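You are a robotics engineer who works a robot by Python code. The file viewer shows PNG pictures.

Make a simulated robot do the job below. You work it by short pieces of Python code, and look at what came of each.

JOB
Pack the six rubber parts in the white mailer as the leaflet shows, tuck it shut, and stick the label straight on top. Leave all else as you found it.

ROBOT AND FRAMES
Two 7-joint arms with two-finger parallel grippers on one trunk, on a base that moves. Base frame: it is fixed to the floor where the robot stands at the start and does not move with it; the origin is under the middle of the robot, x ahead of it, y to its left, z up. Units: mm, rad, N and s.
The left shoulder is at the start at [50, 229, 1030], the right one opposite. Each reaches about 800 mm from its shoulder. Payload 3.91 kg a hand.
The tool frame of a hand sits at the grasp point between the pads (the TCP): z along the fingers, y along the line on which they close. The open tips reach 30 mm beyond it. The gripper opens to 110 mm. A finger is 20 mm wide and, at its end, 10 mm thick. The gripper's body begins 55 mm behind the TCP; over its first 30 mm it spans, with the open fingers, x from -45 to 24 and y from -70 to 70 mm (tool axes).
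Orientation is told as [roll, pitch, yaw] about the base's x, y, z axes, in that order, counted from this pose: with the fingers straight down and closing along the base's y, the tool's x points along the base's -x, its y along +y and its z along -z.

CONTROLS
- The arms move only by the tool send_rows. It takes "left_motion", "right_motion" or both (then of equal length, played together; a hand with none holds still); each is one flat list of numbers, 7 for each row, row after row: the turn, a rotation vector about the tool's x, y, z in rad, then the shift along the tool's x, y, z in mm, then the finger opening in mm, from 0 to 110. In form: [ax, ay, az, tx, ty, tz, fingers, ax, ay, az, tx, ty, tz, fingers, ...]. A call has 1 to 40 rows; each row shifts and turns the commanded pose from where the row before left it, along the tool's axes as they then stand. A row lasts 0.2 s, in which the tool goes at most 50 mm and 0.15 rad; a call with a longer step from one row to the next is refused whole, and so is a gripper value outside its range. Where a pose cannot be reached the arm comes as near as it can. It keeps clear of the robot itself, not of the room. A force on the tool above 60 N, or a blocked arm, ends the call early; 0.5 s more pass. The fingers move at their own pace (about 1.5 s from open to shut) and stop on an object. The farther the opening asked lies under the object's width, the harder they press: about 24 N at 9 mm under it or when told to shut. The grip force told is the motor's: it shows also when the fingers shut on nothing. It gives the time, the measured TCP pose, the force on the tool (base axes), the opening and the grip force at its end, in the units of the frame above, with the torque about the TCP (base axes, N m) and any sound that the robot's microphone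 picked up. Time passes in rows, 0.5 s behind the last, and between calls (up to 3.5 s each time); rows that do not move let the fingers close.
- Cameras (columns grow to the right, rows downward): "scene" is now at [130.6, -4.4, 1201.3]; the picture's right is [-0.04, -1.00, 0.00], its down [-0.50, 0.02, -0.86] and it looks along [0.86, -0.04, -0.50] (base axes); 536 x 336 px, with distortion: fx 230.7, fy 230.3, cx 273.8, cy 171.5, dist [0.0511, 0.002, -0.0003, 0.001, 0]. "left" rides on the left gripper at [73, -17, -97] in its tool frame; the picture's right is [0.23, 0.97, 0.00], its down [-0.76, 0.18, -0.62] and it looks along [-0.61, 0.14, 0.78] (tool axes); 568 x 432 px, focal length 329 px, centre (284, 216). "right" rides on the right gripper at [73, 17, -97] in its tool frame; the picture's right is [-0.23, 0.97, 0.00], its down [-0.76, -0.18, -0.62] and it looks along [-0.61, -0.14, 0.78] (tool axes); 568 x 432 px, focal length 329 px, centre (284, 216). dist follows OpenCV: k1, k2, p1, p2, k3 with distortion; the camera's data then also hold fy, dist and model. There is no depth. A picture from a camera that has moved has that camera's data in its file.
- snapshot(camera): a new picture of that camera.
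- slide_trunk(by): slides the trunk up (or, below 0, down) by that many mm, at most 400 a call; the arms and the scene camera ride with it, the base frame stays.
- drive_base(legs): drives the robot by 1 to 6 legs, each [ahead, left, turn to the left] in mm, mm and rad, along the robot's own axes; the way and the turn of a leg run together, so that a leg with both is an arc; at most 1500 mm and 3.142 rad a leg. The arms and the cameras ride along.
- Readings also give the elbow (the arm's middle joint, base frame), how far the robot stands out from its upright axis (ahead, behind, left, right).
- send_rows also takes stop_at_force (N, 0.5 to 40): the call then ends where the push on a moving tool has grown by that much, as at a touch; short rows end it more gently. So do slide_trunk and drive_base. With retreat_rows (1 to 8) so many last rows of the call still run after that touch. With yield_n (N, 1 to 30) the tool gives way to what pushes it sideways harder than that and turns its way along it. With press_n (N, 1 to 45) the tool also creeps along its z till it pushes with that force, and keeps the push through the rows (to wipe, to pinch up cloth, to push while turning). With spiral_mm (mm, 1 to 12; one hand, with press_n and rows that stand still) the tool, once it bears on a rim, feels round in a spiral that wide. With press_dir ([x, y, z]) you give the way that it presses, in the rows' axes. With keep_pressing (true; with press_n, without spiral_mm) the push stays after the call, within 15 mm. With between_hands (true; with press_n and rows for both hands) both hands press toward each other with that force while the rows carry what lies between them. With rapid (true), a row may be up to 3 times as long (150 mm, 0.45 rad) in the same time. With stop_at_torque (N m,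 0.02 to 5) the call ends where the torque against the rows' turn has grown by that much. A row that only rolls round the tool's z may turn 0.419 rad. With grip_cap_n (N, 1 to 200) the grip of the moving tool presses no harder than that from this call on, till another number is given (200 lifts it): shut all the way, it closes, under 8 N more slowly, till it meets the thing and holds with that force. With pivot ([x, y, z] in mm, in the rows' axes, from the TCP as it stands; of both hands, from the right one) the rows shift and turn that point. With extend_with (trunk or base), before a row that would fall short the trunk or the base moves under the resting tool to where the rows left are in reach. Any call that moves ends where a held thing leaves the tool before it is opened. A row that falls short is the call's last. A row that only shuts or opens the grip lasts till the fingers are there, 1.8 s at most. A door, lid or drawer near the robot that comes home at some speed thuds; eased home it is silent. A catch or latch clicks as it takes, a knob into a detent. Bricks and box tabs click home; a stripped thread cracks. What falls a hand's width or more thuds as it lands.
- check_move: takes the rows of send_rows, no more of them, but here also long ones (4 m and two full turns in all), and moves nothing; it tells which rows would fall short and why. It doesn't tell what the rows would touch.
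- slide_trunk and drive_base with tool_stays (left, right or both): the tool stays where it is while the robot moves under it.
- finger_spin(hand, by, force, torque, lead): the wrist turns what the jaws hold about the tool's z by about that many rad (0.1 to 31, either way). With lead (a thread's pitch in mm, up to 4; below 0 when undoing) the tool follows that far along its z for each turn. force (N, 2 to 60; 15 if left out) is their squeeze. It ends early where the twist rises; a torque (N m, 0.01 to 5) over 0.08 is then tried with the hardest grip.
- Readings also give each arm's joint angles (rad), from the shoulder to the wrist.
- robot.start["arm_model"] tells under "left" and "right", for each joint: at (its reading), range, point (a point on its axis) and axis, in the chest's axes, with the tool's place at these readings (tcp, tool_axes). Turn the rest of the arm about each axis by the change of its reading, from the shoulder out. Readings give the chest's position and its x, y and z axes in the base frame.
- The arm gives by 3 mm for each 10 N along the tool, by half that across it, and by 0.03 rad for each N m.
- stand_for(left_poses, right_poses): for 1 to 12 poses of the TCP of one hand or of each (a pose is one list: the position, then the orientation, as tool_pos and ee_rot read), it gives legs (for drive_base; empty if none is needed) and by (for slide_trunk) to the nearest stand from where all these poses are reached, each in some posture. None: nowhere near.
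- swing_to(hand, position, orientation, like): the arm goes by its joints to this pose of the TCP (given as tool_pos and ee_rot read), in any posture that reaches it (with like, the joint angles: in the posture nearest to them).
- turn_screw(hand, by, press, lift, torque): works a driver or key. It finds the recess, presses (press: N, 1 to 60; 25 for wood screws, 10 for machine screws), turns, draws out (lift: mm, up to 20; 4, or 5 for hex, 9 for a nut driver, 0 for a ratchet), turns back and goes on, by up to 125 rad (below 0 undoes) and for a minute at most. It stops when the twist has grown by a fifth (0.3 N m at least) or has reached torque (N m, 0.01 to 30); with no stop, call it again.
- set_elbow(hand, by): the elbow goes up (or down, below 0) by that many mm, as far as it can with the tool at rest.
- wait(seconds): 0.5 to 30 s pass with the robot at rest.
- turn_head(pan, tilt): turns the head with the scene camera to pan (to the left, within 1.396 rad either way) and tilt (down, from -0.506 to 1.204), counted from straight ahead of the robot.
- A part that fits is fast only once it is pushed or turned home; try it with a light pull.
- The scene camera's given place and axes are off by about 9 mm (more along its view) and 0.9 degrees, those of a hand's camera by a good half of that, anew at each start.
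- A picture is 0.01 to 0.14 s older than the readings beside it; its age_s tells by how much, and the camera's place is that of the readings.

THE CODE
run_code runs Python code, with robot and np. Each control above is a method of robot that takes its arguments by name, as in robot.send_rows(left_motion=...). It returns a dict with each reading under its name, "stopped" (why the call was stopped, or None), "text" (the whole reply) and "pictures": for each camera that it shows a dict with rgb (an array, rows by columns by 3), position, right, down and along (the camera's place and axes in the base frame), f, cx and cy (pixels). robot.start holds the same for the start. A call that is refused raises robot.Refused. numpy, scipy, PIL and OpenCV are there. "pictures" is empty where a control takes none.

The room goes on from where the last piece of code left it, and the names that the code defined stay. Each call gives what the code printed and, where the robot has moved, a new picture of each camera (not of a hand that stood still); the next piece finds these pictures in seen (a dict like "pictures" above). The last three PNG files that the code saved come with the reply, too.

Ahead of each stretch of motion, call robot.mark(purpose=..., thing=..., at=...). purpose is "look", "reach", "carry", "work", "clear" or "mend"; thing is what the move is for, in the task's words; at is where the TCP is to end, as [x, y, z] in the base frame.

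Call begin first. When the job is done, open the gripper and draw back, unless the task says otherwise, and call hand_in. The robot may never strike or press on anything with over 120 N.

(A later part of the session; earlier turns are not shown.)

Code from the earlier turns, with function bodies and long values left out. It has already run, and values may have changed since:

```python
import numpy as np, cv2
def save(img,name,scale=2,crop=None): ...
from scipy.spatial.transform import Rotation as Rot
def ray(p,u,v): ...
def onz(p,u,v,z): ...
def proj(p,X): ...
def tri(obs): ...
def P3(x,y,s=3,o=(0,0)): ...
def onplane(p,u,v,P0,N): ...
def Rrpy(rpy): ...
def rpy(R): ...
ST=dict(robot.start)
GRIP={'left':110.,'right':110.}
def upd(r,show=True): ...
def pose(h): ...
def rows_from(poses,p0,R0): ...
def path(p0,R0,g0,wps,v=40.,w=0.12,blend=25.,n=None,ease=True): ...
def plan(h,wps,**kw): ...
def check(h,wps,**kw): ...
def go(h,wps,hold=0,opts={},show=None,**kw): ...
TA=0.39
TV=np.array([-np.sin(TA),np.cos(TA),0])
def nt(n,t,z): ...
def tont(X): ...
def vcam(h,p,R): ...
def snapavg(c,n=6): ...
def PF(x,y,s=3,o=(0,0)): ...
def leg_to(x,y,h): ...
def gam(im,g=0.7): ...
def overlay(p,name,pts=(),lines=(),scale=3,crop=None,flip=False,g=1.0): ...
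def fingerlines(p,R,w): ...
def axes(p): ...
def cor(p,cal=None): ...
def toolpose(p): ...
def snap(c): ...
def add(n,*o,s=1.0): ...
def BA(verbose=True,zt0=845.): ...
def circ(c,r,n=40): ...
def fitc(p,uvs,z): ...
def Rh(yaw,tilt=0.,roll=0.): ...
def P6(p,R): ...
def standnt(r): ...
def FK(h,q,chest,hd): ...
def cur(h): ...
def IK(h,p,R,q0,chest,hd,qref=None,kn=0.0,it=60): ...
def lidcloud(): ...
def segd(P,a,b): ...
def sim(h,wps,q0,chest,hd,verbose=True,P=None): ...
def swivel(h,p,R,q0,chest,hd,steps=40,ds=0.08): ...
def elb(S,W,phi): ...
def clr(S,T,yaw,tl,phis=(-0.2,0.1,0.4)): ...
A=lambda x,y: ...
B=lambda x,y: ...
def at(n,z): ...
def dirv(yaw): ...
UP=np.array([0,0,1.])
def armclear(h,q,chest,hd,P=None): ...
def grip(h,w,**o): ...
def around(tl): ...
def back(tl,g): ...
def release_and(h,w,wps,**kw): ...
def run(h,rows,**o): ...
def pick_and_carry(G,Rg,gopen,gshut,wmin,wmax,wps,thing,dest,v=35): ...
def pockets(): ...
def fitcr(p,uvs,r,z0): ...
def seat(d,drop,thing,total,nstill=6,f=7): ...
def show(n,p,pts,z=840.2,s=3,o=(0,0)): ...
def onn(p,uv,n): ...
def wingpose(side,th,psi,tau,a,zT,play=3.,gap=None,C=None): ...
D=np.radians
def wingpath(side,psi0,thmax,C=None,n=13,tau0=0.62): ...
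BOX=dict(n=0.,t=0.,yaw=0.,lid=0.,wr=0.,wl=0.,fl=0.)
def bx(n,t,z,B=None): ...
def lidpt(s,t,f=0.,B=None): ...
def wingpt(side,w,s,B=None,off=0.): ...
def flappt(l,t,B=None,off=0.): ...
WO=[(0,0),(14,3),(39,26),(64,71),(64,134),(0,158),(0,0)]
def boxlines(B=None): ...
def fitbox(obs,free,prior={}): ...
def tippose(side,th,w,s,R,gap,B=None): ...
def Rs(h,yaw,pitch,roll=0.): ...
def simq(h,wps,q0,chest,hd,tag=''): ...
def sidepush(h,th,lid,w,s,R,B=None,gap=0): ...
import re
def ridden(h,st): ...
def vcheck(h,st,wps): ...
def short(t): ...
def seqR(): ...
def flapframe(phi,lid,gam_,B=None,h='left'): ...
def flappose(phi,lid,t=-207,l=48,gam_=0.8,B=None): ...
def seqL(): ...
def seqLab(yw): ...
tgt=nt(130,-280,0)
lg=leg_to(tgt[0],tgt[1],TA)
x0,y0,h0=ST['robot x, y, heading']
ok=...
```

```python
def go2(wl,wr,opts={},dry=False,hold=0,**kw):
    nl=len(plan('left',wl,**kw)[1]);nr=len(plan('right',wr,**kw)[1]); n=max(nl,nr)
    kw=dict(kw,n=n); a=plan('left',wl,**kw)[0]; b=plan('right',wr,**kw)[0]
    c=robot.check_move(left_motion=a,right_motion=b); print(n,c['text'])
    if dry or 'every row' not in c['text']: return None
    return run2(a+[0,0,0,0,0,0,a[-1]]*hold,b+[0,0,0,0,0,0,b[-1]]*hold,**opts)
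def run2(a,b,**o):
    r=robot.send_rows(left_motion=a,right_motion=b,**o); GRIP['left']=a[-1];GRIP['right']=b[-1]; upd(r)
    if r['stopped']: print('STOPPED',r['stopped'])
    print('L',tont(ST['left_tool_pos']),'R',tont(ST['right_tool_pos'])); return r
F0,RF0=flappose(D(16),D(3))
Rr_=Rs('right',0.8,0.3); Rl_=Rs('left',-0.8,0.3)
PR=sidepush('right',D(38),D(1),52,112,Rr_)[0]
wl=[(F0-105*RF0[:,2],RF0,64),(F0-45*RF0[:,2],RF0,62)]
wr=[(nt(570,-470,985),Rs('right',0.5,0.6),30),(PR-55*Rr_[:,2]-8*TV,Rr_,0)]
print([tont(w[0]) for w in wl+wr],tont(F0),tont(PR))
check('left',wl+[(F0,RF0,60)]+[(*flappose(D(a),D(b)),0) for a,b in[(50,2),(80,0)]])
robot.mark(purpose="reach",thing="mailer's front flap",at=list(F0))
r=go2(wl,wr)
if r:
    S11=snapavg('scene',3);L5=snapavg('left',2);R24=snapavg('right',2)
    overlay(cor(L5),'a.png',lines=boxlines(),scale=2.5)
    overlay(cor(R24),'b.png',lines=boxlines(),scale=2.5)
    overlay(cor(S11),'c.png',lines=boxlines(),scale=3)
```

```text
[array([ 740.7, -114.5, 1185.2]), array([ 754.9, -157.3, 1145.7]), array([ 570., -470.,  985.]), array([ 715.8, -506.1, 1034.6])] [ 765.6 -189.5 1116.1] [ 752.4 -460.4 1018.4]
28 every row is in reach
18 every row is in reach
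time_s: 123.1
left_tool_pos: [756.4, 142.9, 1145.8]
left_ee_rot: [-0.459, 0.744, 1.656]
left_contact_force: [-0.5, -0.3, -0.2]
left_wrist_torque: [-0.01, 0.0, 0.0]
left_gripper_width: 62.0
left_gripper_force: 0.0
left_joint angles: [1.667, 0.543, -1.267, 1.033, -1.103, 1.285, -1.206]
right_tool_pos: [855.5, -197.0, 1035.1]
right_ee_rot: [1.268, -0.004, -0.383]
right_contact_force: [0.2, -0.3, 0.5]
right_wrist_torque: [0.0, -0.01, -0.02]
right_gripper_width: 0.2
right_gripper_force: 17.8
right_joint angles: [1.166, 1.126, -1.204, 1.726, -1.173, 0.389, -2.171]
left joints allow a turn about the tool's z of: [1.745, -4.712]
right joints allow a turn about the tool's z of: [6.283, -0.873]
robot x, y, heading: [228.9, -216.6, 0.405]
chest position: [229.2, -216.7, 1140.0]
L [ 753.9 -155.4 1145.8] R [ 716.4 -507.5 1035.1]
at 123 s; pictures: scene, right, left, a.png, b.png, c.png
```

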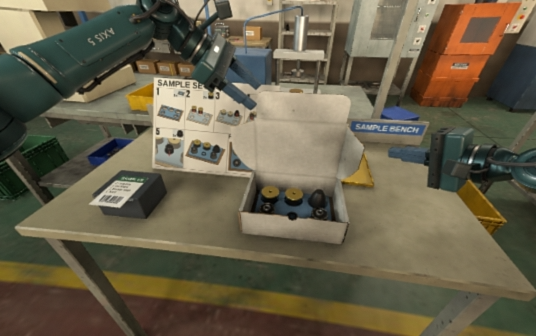

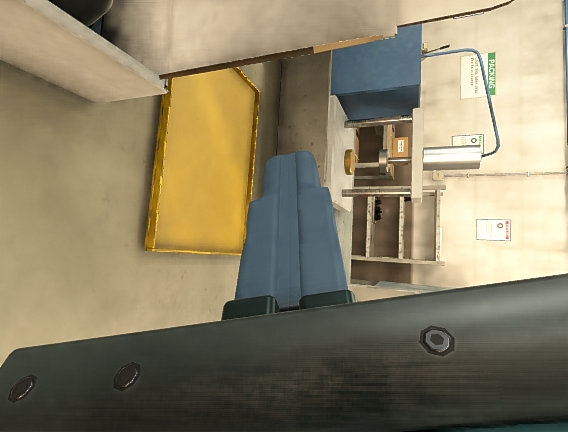

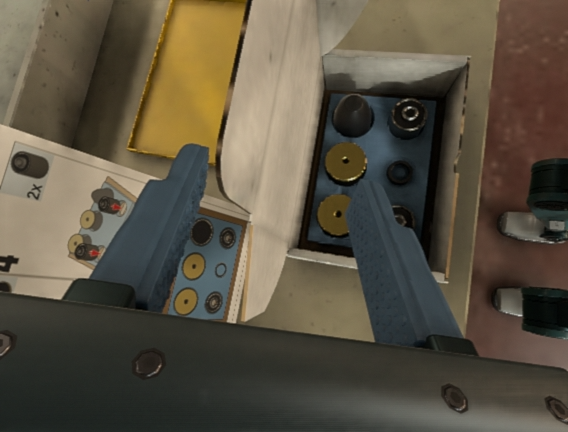

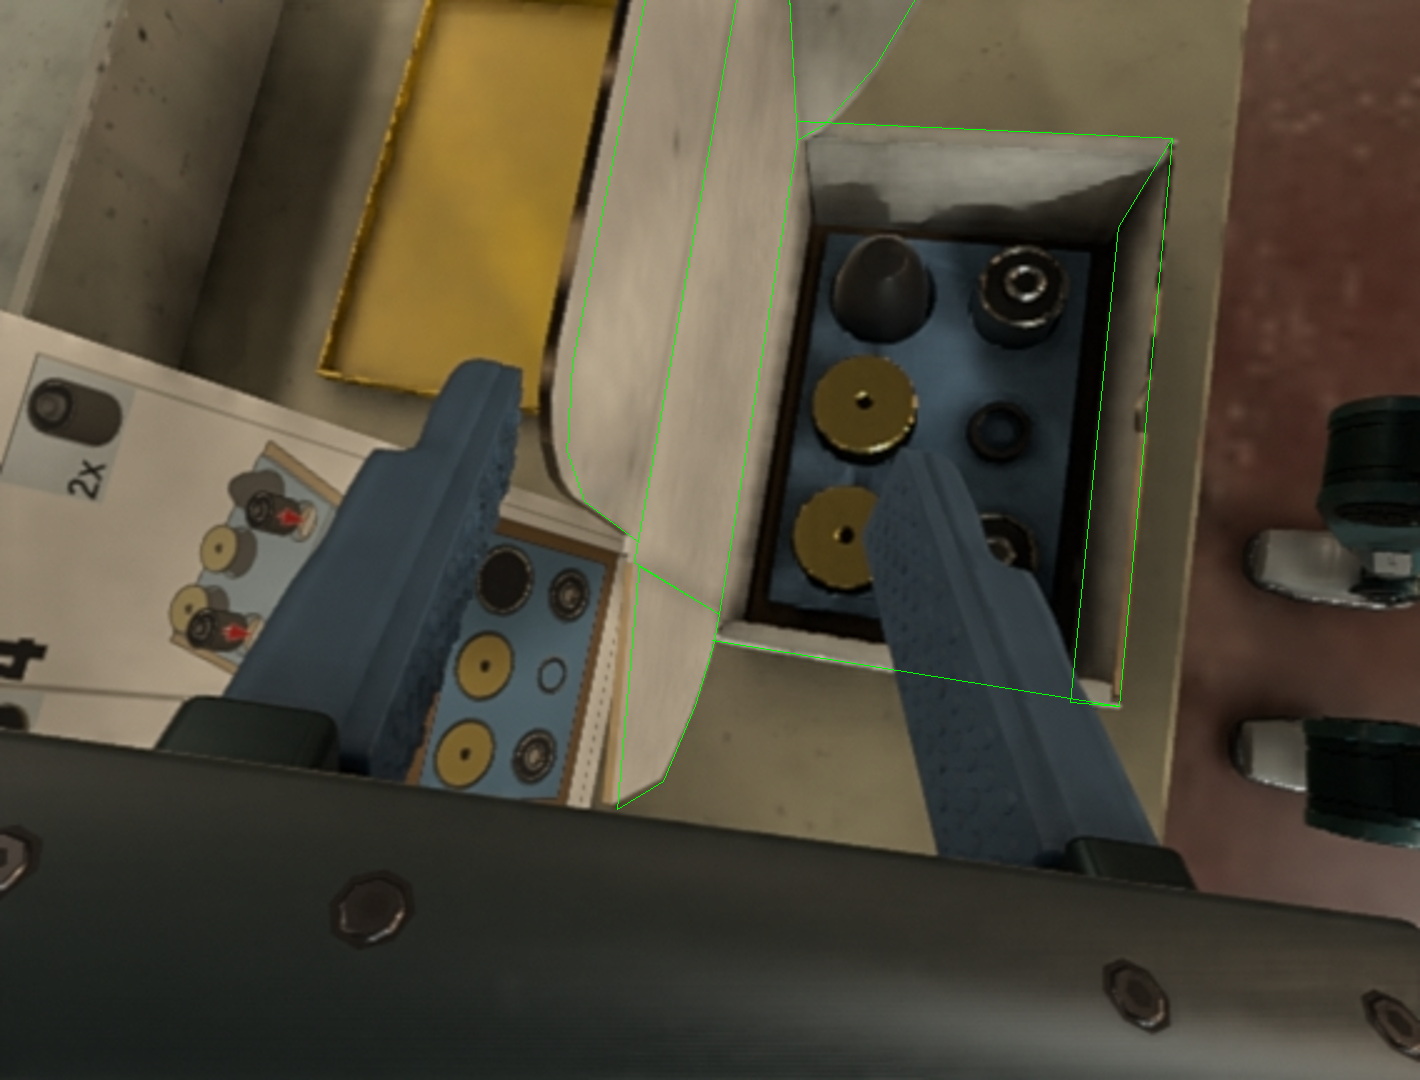

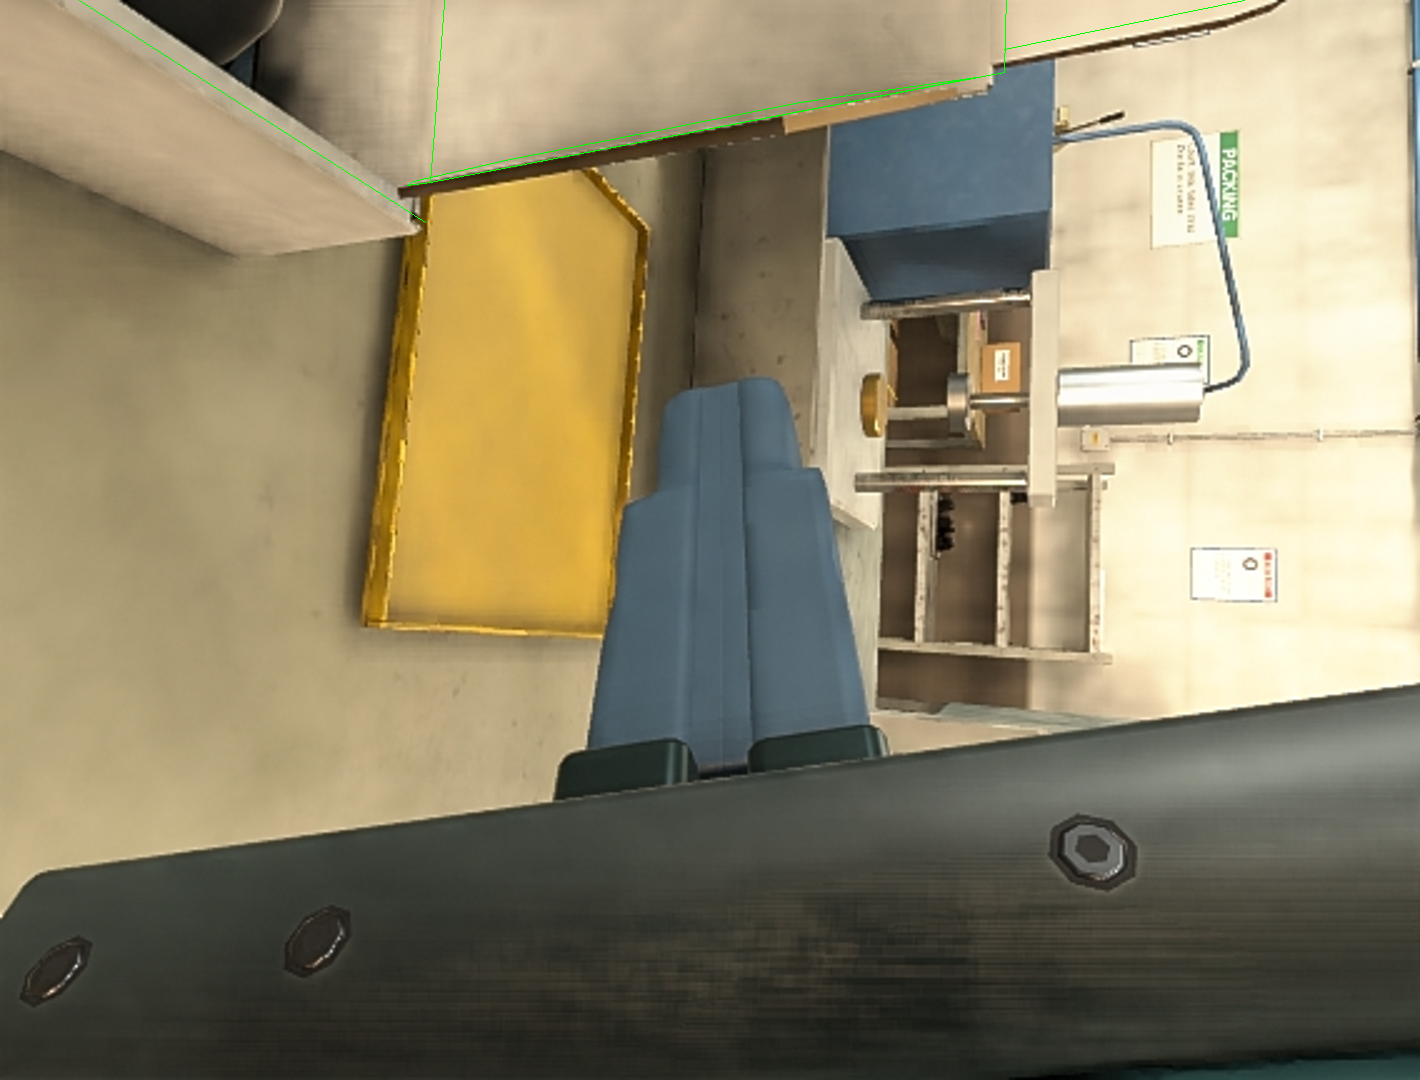

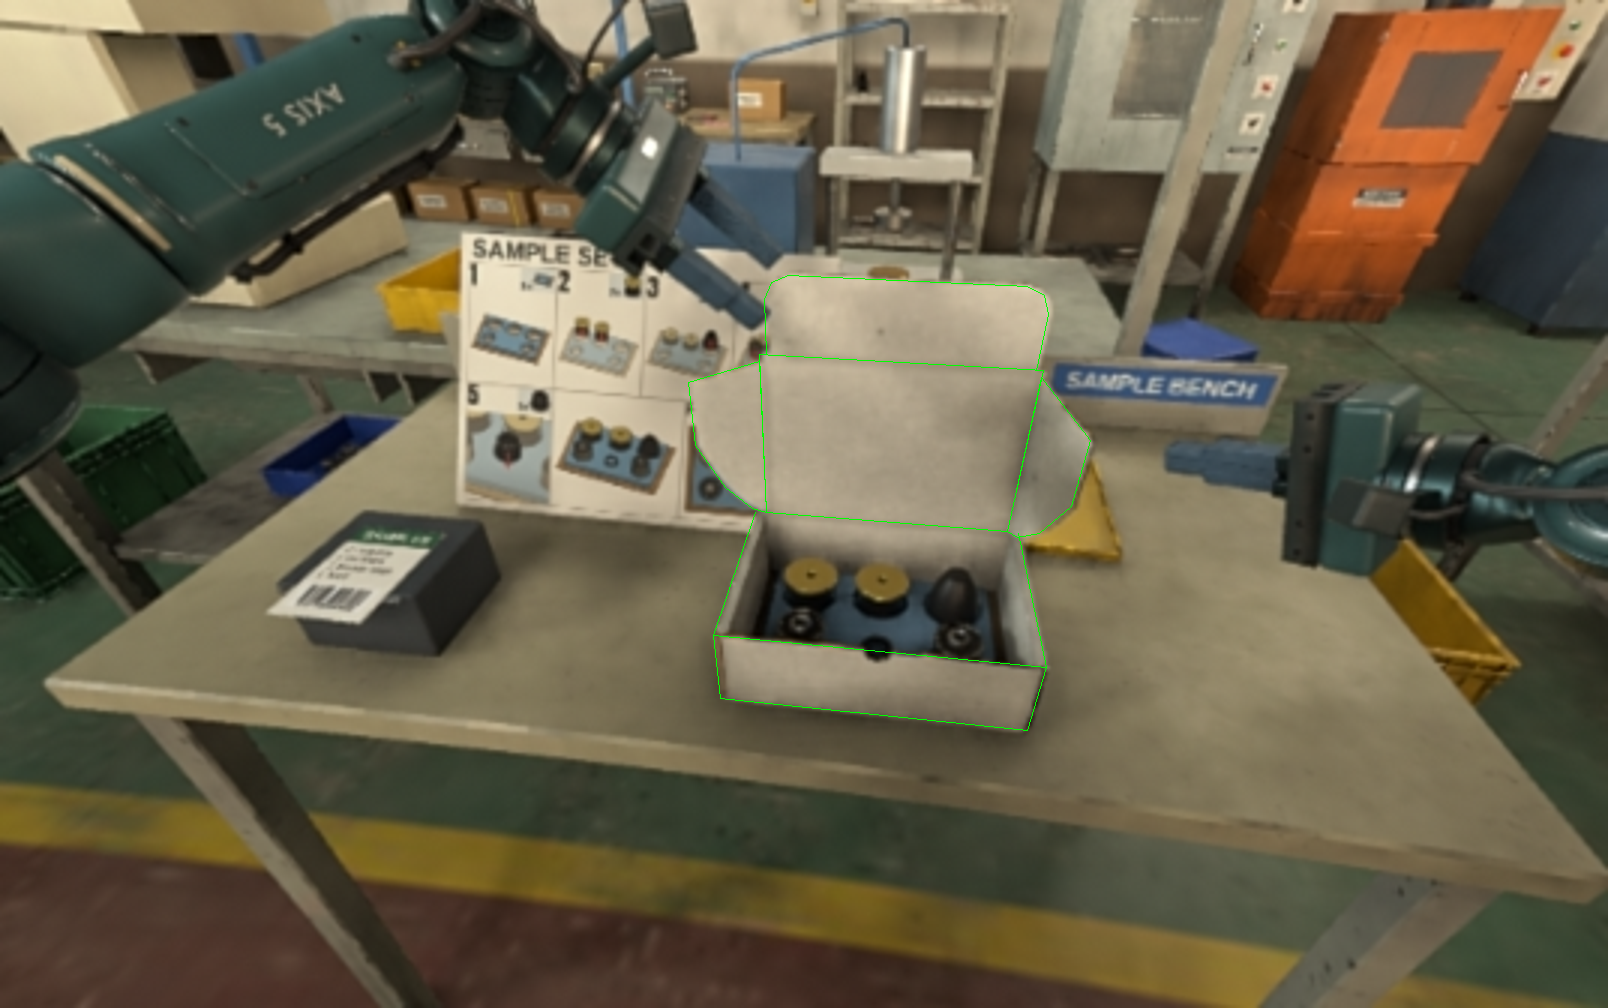

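```python
import inspect
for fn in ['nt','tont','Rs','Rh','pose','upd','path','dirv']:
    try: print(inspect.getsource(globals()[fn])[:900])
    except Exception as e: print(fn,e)
print(WO)
print({k:(v if not hasattr(v,'__len__') or len(v)<8 else '...') for k,v in ST.items() if k not in('text','pictures')})
S=snapavg('scene',4);L=snapavg('left',4);Rr=snapavg('right',4)
overlay(cor(S),'s.png',lines=boxlines(),scale=3,crop=(120,60,460,336))
overlay(cor(L),'l.png',lines=boxlines(),scale=2,flip=True)
overlay(cor(Rr),'r.png',lines=boxlines(),scale=2,flip=True)
```

```text
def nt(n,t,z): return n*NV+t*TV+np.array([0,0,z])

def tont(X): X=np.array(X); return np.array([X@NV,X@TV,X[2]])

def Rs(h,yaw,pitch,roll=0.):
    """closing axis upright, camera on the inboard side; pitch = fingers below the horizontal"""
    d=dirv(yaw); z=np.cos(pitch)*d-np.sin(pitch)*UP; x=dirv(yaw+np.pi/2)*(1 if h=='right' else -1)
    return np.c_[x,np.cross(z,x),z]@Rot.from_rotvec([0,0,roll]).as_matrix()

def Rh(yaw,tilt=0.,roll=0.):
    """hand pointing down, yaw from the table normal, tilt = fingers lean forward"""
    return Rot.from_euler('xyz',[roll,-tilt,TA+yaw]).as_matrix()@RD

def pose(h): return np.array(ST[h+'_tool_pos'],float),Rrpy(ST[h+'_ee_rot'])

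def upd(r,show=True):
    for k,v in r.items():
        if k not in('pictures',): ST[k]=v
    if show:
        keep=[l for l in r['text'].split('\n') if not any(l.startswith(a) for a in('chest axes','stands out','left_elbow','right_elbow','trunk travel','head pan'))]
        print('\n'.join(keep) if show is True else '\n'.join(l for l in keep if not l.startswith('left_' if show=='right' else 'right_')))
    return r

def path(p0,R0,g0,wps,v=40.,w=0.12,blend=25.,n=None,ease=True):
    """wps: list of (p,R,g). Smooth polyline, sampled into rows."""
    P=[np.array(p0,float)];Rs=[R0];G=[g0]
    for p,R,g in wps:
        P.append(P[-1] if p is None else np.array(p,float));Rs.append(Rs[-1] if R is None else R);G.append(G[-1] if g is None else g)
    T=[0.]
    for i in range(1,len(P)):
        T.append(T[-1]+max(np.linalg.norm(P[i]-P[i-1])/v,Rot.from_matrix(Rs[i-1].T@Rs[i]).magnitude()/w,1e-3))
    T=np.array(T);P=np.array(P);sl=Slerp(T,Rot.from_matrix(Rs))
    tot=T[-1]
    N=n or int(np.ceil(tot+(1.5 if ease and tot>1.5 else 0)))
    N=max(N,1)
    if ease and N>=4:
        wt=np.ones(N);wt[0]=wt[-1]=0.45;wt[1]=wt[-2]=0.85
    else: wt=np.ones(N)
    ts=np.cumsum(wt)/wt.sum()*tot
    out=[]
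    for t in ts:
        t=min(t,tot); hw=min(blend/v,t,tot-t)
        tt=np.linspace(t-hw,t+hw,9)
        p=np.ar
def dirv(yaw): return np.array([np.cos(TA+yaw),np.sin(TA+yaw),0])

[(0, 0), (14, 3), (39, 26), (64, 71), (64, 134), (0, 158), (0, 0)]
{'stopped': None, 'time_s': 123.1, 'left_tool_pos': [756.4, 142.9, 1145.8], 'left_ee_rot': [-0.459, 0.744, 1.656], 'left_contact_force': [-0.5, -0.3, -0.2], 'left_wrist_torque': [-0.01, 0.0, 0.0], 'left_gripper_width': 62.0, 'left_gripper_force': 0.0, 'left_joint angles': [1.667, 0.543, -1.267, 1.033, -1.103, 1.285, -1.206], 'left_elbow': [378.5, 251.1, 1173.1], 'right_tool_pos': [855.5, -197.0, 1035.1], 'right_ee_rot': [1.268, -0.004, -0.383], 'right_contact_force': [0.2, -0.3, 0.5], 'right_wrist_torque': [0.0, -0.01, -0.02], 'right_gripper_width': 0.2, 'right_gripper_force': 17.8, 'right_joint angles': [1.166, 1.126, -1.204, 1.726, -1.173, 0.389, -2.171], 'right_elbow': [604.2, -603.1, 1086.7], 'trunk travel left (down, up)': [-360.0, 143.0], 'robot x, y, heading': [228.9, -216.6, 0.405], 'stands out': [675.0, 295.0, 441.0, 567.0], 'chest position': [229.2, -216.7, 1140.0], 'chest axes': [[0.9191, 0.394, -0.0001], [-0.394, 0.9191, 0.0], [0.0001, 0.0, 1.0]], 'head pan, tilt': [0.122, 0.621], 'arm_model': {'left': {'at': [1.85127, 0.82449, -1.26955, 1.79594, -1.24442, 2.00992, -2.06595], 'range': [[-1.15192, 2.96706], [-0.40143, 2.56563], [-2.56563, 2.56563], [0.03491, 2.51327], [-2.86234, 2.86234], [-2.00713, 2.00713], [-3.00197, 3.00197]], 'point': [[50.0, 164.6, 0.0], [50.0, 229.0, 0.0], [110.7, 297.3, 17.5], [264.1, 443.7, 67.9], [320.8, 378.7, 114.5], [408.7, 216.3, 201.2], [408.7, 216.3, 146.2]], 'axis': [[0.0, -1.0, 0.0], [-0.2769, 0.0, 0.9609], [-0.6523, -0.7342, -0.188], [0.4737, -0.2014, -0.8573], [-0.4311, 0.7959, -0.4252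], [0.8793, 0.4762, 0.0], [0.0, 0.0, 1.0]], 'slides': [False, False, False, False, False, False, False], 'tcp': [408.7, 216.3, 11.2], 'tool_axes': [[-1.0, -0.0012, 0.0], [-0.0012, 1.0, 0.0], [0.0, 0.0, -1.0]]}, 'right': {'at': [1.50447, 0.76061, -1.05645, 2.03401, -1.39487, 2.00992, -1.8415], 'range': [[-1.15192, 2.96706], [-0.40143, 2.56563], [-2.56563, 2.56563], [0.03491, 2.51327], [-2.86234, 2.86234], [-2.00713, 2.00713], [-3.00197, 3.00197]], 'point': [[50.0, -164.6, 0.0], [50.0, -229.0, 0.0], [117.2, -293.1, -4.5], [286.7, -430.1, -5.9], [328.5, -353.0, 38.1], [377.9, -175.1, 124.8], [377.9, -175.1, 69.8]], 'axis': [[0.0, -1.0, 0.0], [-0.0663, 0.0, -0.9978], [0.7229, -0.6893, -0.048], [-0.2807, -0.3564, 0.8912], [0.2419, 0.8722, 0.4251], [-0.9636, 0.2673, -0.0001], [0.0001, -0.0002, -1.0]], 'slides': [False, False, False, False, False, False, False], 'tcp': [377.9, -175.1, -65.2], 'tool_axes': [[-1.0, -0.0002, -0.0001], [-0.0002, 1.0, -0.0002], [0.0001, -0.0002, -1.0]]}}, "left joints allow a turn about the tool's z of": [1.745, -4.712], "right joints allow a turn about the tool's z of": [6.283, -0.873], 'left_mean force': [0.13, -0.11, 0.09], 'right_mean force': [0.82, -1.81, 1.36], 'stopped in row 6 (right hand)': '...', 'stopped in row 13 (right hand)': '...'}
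at 123 s; pictures: s.png, l.png, r.png
```

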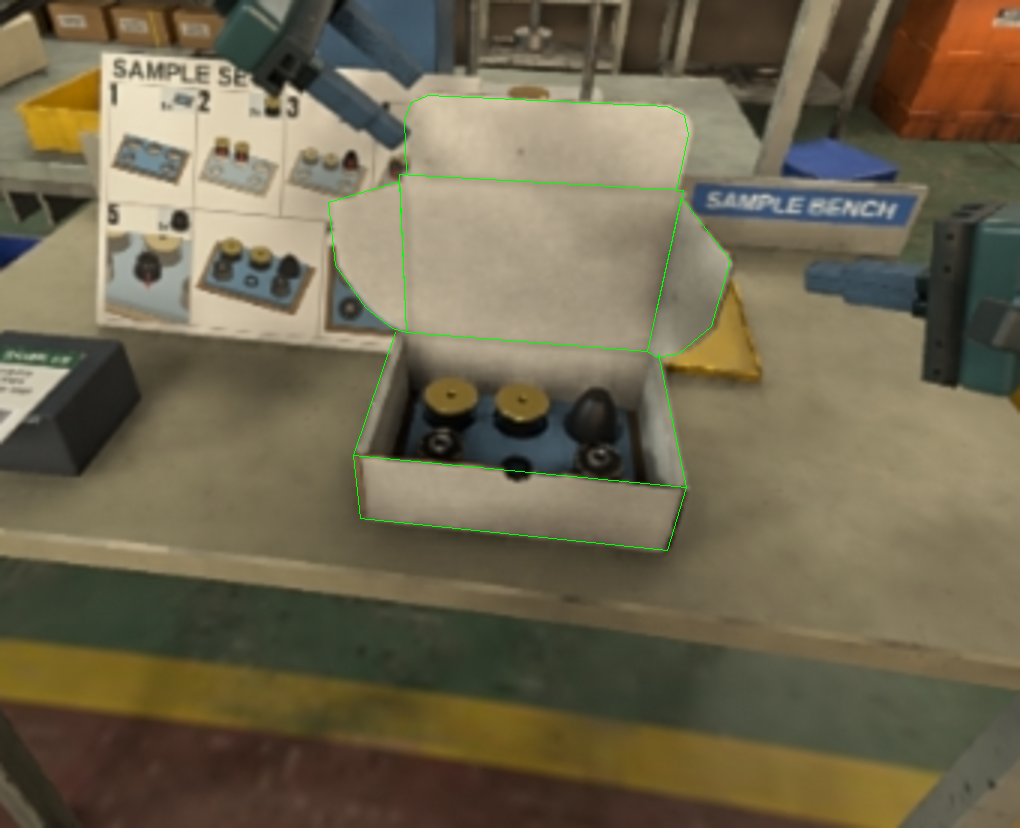

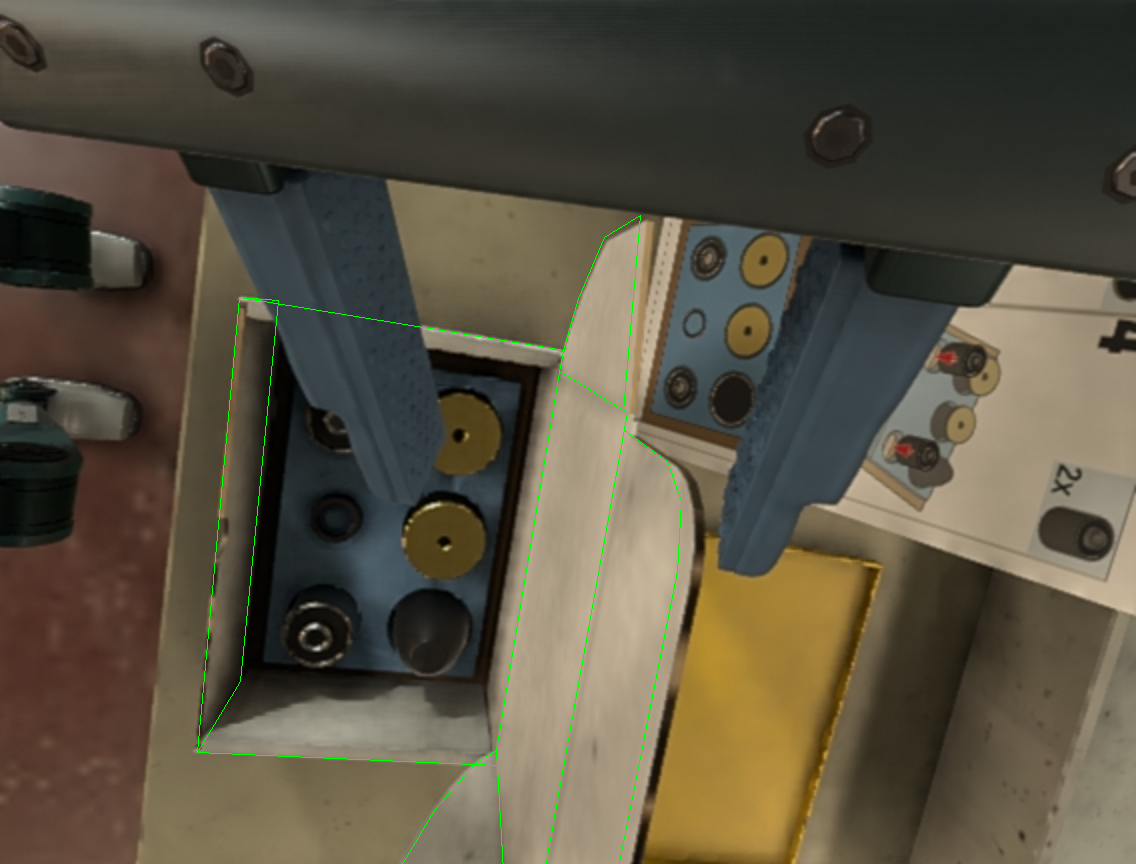

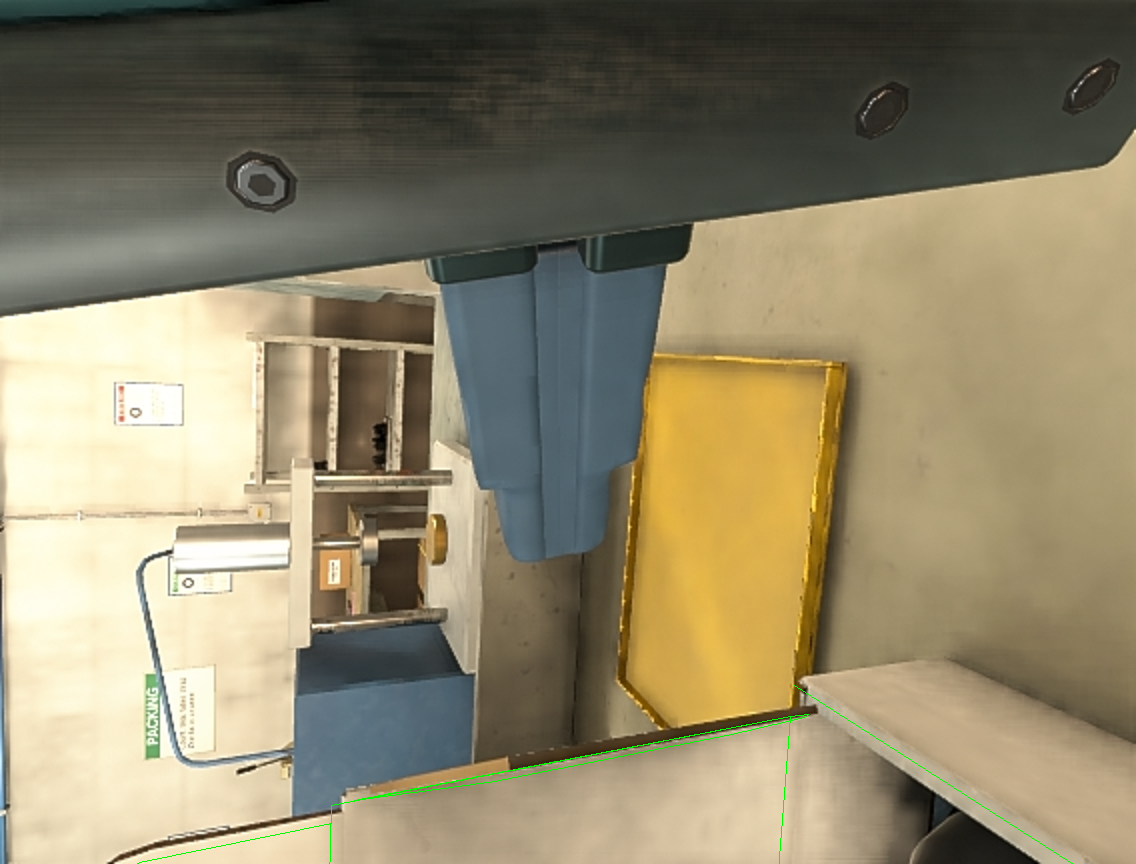

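```python
F0,RF0=flappose(D(17),D(2))
print(tont(F0), tont(pose('left')[0]))
p0,R0=pose('left')
wps=[(F0-28*RF0[:,2],RF0,68),(F0,RF0,66)]
c=check('left',wps,v=18,blend=8)
if 'every row' in c['text']:
    robot.mark(purpose='reach',thing='front flap of the mailer',at=[float(x) for x in F0])
    rows,ps=plan('left',wps,v=18,blend=8)
    r=run('left',rows)
    L=snapavg('left',3)
    overlay(cor(L),'l.png',lines=boxlines(),scale=2,flip=True)
```

```text
[ 768.5 -189.4 1116.2] [ 753.9 -155.4 1145.8]
5 every row is in reach
time_s: 124.4
left_tool_pos: [783.7, 115.5, 1116.4]
left_ee_rot: [-0.459, 0.744, 1.656]
left_contact_force: [0.5, 0.0, 0.8]
left_wrist_torque: [0.04, 0.0, 0.01]
left_gripper_width: 66.8
left_gripper_force: 0.0
left_joint angles: [1.623, 0.457, -1.285, 0.986, -1.133, 1.216, -1.215]
left joints allow a turn about the tool's z of: [1.745, -4.712]
robot x, y, heading: [229.0, -216.6, 0.405]
chest position: [229.2, -216.7, 1140.0]
[ 768.8 -191.1 1116.4]
at 124 s; pictures: scene, left, l.png
```

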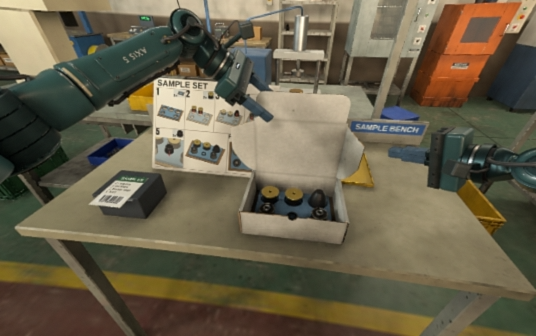

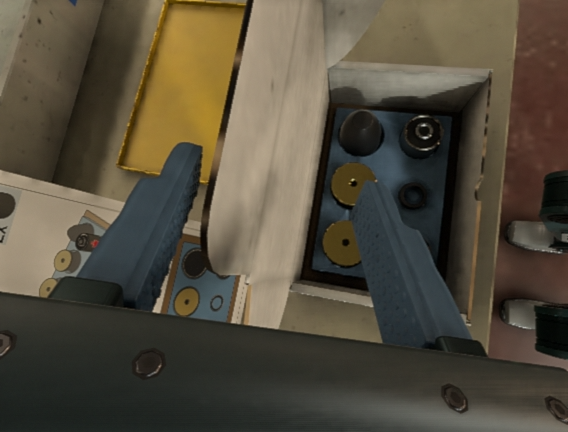

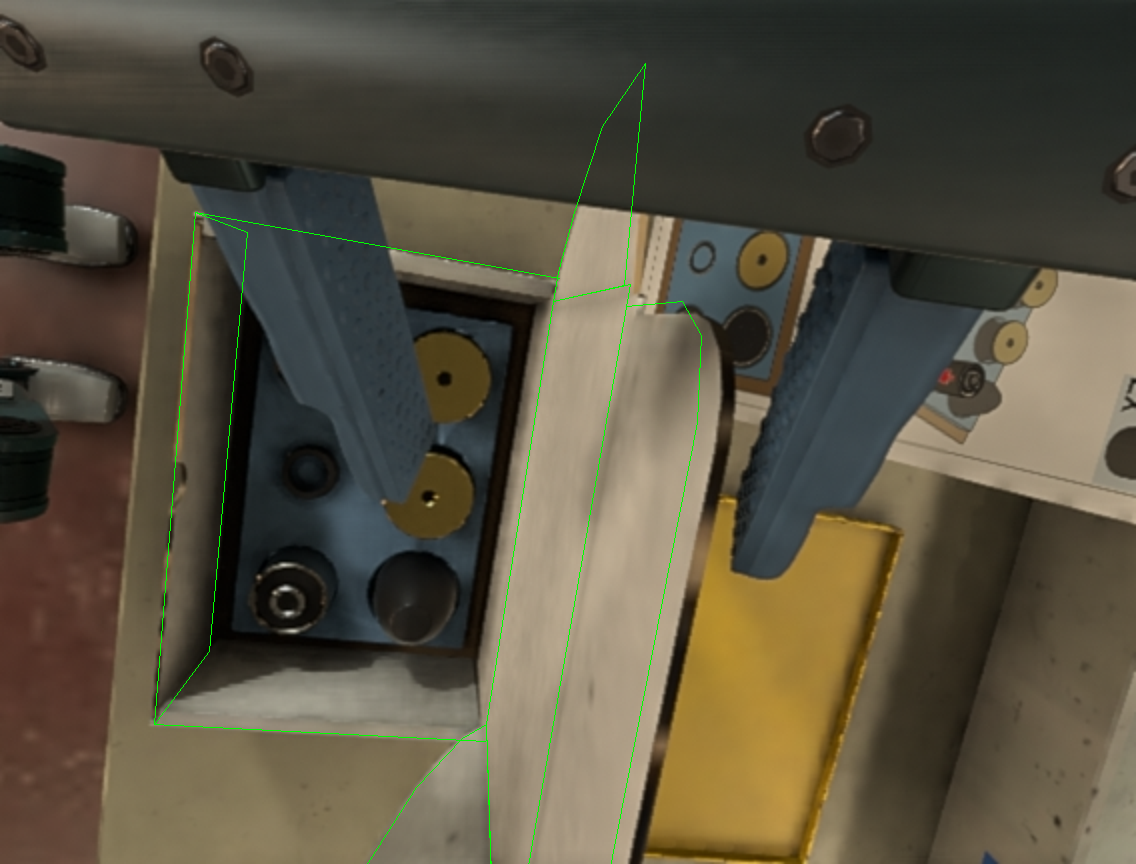

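```python
def flaparc(ph0,ph1,l0,l1,n,g):
    out=[]
    for k in range(1,n+1):
        s=k/n; p,R=flappose(D(ph0+(ph1-ph0)*s),D(l0+(l1-l0)*s)); out.append((p,R,g))
    return out
p0,R0=pose('left')
for end in (80,90,100,110,120):
    ps=flaparc(17,end,2,0,12,0)
    print(end,tont(ps[-1][0]),robot.check_move(left_motion=rows_from(ps,F0,RF0))['text'])
```

```text
80 [ 737.1 -189.9 1072.8] every row is in reach
90 [ 736.2 -189.9 1063. ] every row is in reach
100 [ 737.1 -189.9 1053.2] every row is in reach
110 [ 739.6 -189.8 1043.7] every row is in reach
120 [ 743.8 -189.8 1034.8] every row is in reach
at 124 s; pictures: scene
```

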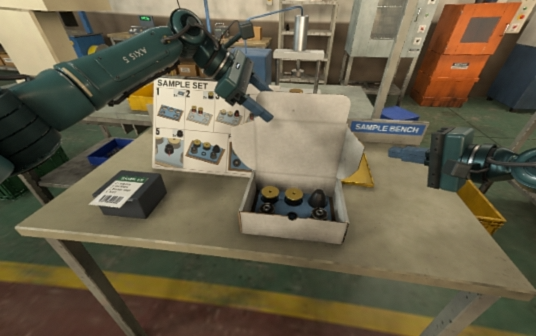

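```python
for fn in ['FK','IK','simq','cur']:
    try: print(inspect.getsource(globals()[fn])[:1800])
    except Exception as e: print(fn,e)
print([ (np.round(tont(w[0])),w[2]) for w in seqL])
```

```text
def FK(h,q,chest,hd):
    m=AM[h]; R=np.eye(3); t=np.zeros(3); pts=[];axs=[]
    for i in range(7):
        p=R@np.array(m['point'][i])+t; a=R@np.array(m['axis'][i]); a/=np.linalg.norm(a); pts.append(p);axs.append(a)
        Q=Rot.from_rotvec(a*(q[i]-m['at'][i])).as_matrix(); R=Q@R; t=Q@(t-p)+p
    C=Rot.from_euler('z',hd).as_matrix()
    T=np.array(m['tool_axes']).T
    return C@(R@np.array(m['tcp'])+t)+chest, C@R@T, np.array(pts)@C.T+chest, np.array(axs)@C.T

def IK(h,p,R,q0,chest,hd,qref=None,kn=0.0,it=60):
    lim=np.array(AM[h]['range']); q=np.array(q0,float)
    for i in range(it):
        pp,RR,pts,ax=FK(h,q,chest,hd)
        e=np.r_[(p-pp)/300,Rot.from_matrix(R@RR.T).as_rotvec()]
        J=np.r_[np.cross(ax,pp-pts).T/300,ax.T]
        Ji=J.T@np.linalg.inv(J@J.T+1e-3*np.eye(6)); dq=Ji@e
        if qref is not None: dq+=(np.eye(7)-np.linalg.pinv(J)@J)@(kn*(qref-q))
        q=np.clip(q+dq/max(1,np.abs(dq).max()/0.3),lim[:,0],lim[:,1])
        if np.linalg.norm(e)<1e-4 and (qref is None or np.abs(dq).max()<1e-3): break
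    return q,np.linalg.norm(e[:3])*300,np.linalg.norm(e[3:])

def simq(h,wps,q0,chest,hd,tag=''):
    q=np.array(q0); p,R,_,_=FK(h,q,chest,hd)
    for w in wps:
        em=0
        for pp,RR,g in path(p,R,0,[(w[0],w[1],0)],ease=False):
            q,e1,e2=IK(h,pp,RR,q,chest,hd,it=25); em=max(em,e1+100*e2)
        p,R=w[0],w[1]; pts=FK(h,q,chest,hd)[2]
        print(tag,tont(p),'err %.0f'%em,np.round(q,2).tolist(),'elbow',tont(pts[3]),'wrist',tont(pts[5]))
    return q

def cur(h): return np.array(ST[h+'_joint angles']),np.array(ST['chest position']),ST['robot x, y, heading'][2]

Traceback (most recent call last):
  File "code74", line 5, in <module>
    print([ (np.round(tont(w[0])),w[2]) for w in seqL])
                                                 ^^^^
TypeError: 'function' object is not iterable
at 124 s; pictures: none, as the robot has not moved
```

```python
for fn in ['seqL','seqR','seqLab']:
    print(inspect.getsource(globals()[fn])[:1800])
q=simq('left',flaparc(17,130,2,0,8,0),*cur('left'))
```

```text
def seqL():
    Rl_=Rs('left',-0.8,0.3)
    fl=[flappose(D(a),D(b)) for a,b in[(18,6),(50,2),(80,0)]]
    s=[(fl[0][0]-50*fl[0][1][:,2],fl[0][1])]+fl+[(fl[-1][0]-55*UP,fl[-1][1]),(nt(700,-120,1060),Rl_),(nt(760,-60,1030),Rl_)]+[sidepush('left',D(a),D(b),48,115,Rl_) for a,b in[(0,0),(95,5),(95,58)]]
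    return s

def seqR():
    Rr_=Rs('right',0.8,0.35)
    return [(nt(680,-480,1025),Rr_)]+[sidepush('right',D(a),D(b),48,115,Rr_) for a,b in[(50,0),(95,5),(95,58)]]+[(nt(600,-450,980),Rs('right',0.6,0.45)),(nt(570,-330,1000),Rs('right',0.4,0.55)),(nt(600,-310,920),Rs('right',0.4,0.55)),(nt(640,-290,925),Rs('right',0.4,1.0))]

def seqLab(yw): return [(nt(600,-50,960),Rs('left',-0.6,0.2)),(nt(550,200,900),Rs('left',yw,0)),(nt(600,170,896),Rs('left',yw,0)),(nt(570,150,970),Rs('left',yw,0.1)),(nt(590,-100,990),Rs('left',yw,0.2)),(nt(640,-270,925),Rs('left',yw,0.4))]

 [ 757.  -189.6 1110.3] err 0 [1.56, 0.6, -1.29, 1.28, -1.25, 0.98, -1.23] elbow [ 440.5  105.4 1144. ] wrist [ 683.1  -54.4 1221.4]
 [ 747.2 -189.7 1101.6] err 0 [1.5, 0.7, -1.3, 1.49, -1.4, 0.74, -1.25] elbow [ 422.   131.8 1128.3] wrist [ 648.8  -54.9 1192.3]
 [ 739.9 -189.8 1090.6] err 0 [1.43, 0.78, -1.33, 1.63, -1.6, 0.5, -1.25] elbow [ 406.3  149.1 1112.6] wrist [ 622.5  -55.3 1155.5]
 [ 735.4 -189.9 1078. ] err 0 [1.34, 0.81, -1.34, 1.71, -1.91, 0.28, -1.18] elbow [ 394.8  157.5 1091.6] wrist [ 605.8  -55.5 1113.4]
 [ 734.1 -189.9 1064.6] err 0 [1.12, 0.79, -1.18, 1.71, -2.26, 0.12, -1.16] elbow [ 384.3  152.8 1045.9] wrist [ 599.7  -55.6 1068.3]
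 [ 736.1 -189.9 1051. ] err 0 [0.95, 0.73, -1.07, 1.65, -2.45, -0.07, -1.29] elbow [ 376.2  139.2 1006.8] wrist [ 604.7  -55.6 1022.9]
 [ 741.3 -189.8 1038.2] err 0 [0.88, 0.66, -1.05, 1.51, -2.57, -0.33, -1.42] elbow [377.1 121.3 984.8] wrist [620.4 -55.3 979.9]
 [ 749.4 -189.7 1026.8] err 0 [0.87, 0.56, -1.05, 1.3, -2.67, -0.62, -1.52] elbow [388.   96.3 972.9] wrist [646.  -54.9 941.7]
at 124 s; pictures: none, as the robot has not moved
```

```python
p0,R0=pose('left')
def ease(n):
    wt=np.ones(n);wt[0]=wt[-1]=0.45;wt[1]=wt[-2]=0.85
    return np.cumsum(wt)/wt.sum()
ps=[]
for s in ease(11):
    p,R=flappose(D(17+63*s),D(2-1*s)); ps.append((p+np.array([0,0,-0.5*s]),R,0))
rows=[0,0,0,0,0,0,0.]+rows_from(ps,F0,RF0)
c=robot.check_move(left_motion=rows); print(c['text'])
robot.mark(purpose='work',thing='front flap of the mailer',at=[float(x) for x in ps[-1][0]])
r=run('left',rows)
FCMD=ps[-1]
BOX['fl']=D(80);BOX['lid']=D(1)
L=snapavg('left',3);S=snapavg('scene',3)
overlay(cor(L),'l.png',lines=boxlines(),scale=2,flip=True)
overlay(cor(S),'s.png',lines=boxlines(),scale=3,crop=(120,60,460,336))
```

```text
every row is in reach
time_s: 128.3
left_tool_pos: [750.2, 102.8, 1071.2]
left_ee_rot: [-1.454, 0.117, 1.184]
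left_contact_force: [-1.4, 0.4, -0.7]
left_wrist_torque: [0.07, 0.29, 0.21]
left_gripper_width: 2.4
left_gripper_force: 24.0
left_joint angles: [1.222, 0.806, -1.255, 1.726, -2.105, 0.222, -1.147]
left joints allow a turn about the tool's z of: [2.793, -5.236]
robot x, y, heading: [228.9, -216.5, 0.405]
chest position: [229.4, -217.2, 1142.1]
[ 733.  -190.1 1071.2]
at 128 s; pictures: scene, left, l.png, s.png
```

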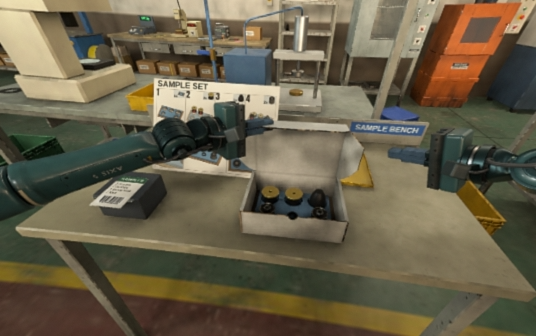

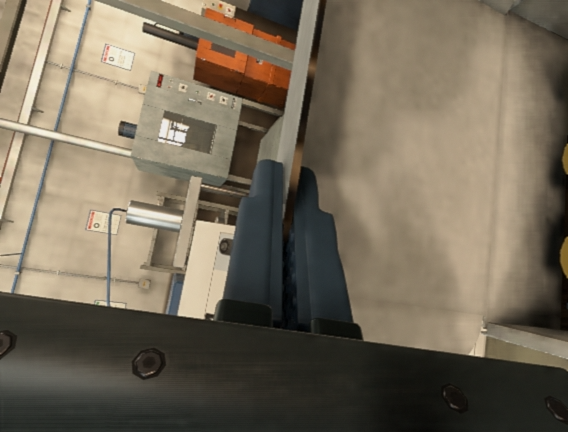

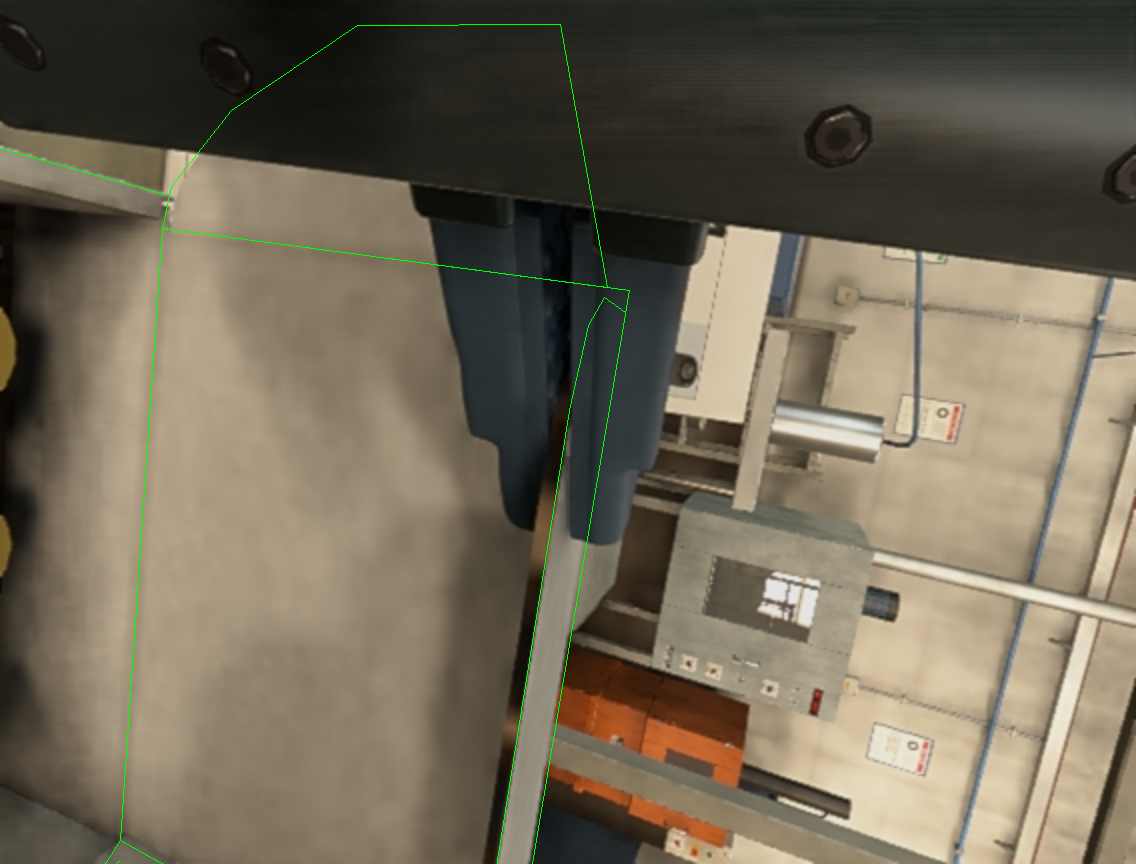

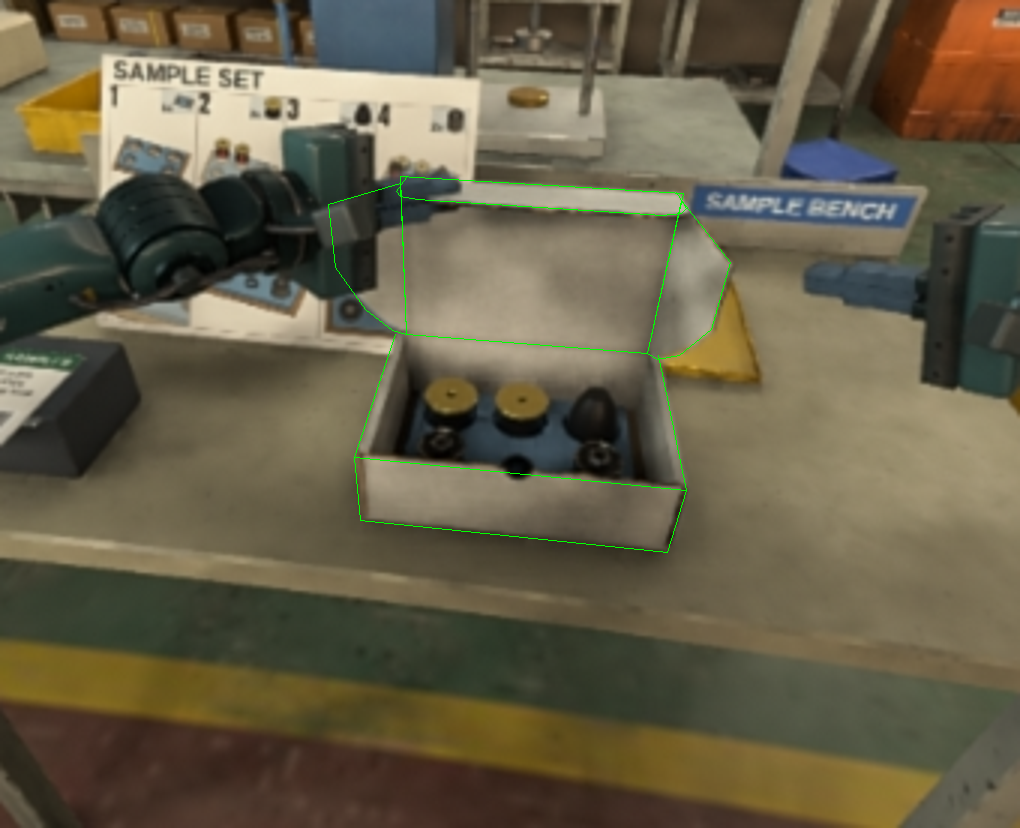

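```python
R80=FCMD[1]; sy=np.sign(R80[2,1]); G=32
def fpush(ph,lid=1):
    B=dict(BOX);B['fl']=D(ph);B['lid']=D(lid)
    return flappt(32.5,-210.8,B,off=-1.5)-R80@np.array([-8.5,sy*G/2,25.5])
for ph in (80,95,105,115): print(ph,tont(fpush(ph)))
Rl_=Rs('left',-0.8,0.3);Rr_=Rs('right',0.8,0.3)
def edgepush(th,lid,gapx=0.,s=112,B=None,depth=16):
    B=dict(B or BOX);B['wl']=th;B['lid']=lid
    E=wingpt(-1,64,s,B,off=-1.5)
    return E-Rl_@np.array([9.4+gapx,0,26.8-depth])
print(tont(edgepush(0,D(1),5)),tont(edgepush(D(44),D(1))),tont(sidepush('left',D(44),D(1),48,108,Rl_)[0]))
PL0=edgepush(0,D(1),7)
top=FCMD[0]+np.array([0,0,13])
ps=[(fpush(a),R80,G) for a in(72,84,96,106,112,115,115,108,96,82)]
ps[0]=((FCMD[0]+fpush(84))/2,R80,G)
wps=[(top,R80,G),(top-40*R80[:,2]+3*UP,R80,G),(nt(712,-105,1060),Rs('left',-0.8,0.22),10),(PL0-42*Rl_[:,2],Rl_,0),(PL0-32*Rl_[:,2],Rl_,0)]
ps+=path(ps[-1][0],R80,G,wps,v=30,blend=12)
rowsF=[0,0,0,0,0,0,float(G)]+rows_from(ps,FCMD[0],R80)
for p,R,g in ps: print(np.round(tont(p),1),round(g))
print(robot.check_move(left_motion=rowsF)['text'])
```

```text
80 [ 731.8 -190.  1057.5]
95 [ 731.2 -190.  1049. ]
105 [ 732.  -190.  1043.4]
115 [ 733.8 -190.  1038. ]
[ 793.9  -80.7 1014.2] [ 745.7 -101.8 1013.4] [ 746.4 -102.2 1014.3]
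[ 732.7 -190.  1063.3] 32
[ 731.4 -190.  1055.2] 32
[ 731.2 -190.  1048.4] 32
[ 732.1 -190.  1042.8] 32
[ 733.1 -190.  1039.6] 32
[ 733.8 -190.  1038. ] 32
[ 733.8 -190.  1038. ] 32
[ 732.4 -190.  1041.7] 32
[ 731.2 -190.  1048.4] 32
[ 731.6 -190.  1056.4] 32
[ 732.6 -190.  1068.2] 32
[ 728.9 -184.8 1084.7] 32
[ 711.8 -166.8 1089.8] 32
[ 707.8 -145.1 1082.4] 26
[ 710.2 -122.  1069.5] 17
[ 717.  -100.7 1057.3] 9
[ 733.9  -83.4 1046.8] 6
[ 751.3  -66.3 1036.3] 3
[ 766.1  -55.1 1027.6] 0
[ 774.   -57.4 1023.7] 0
every row is in reach
at 128 s; pictures: scene
```

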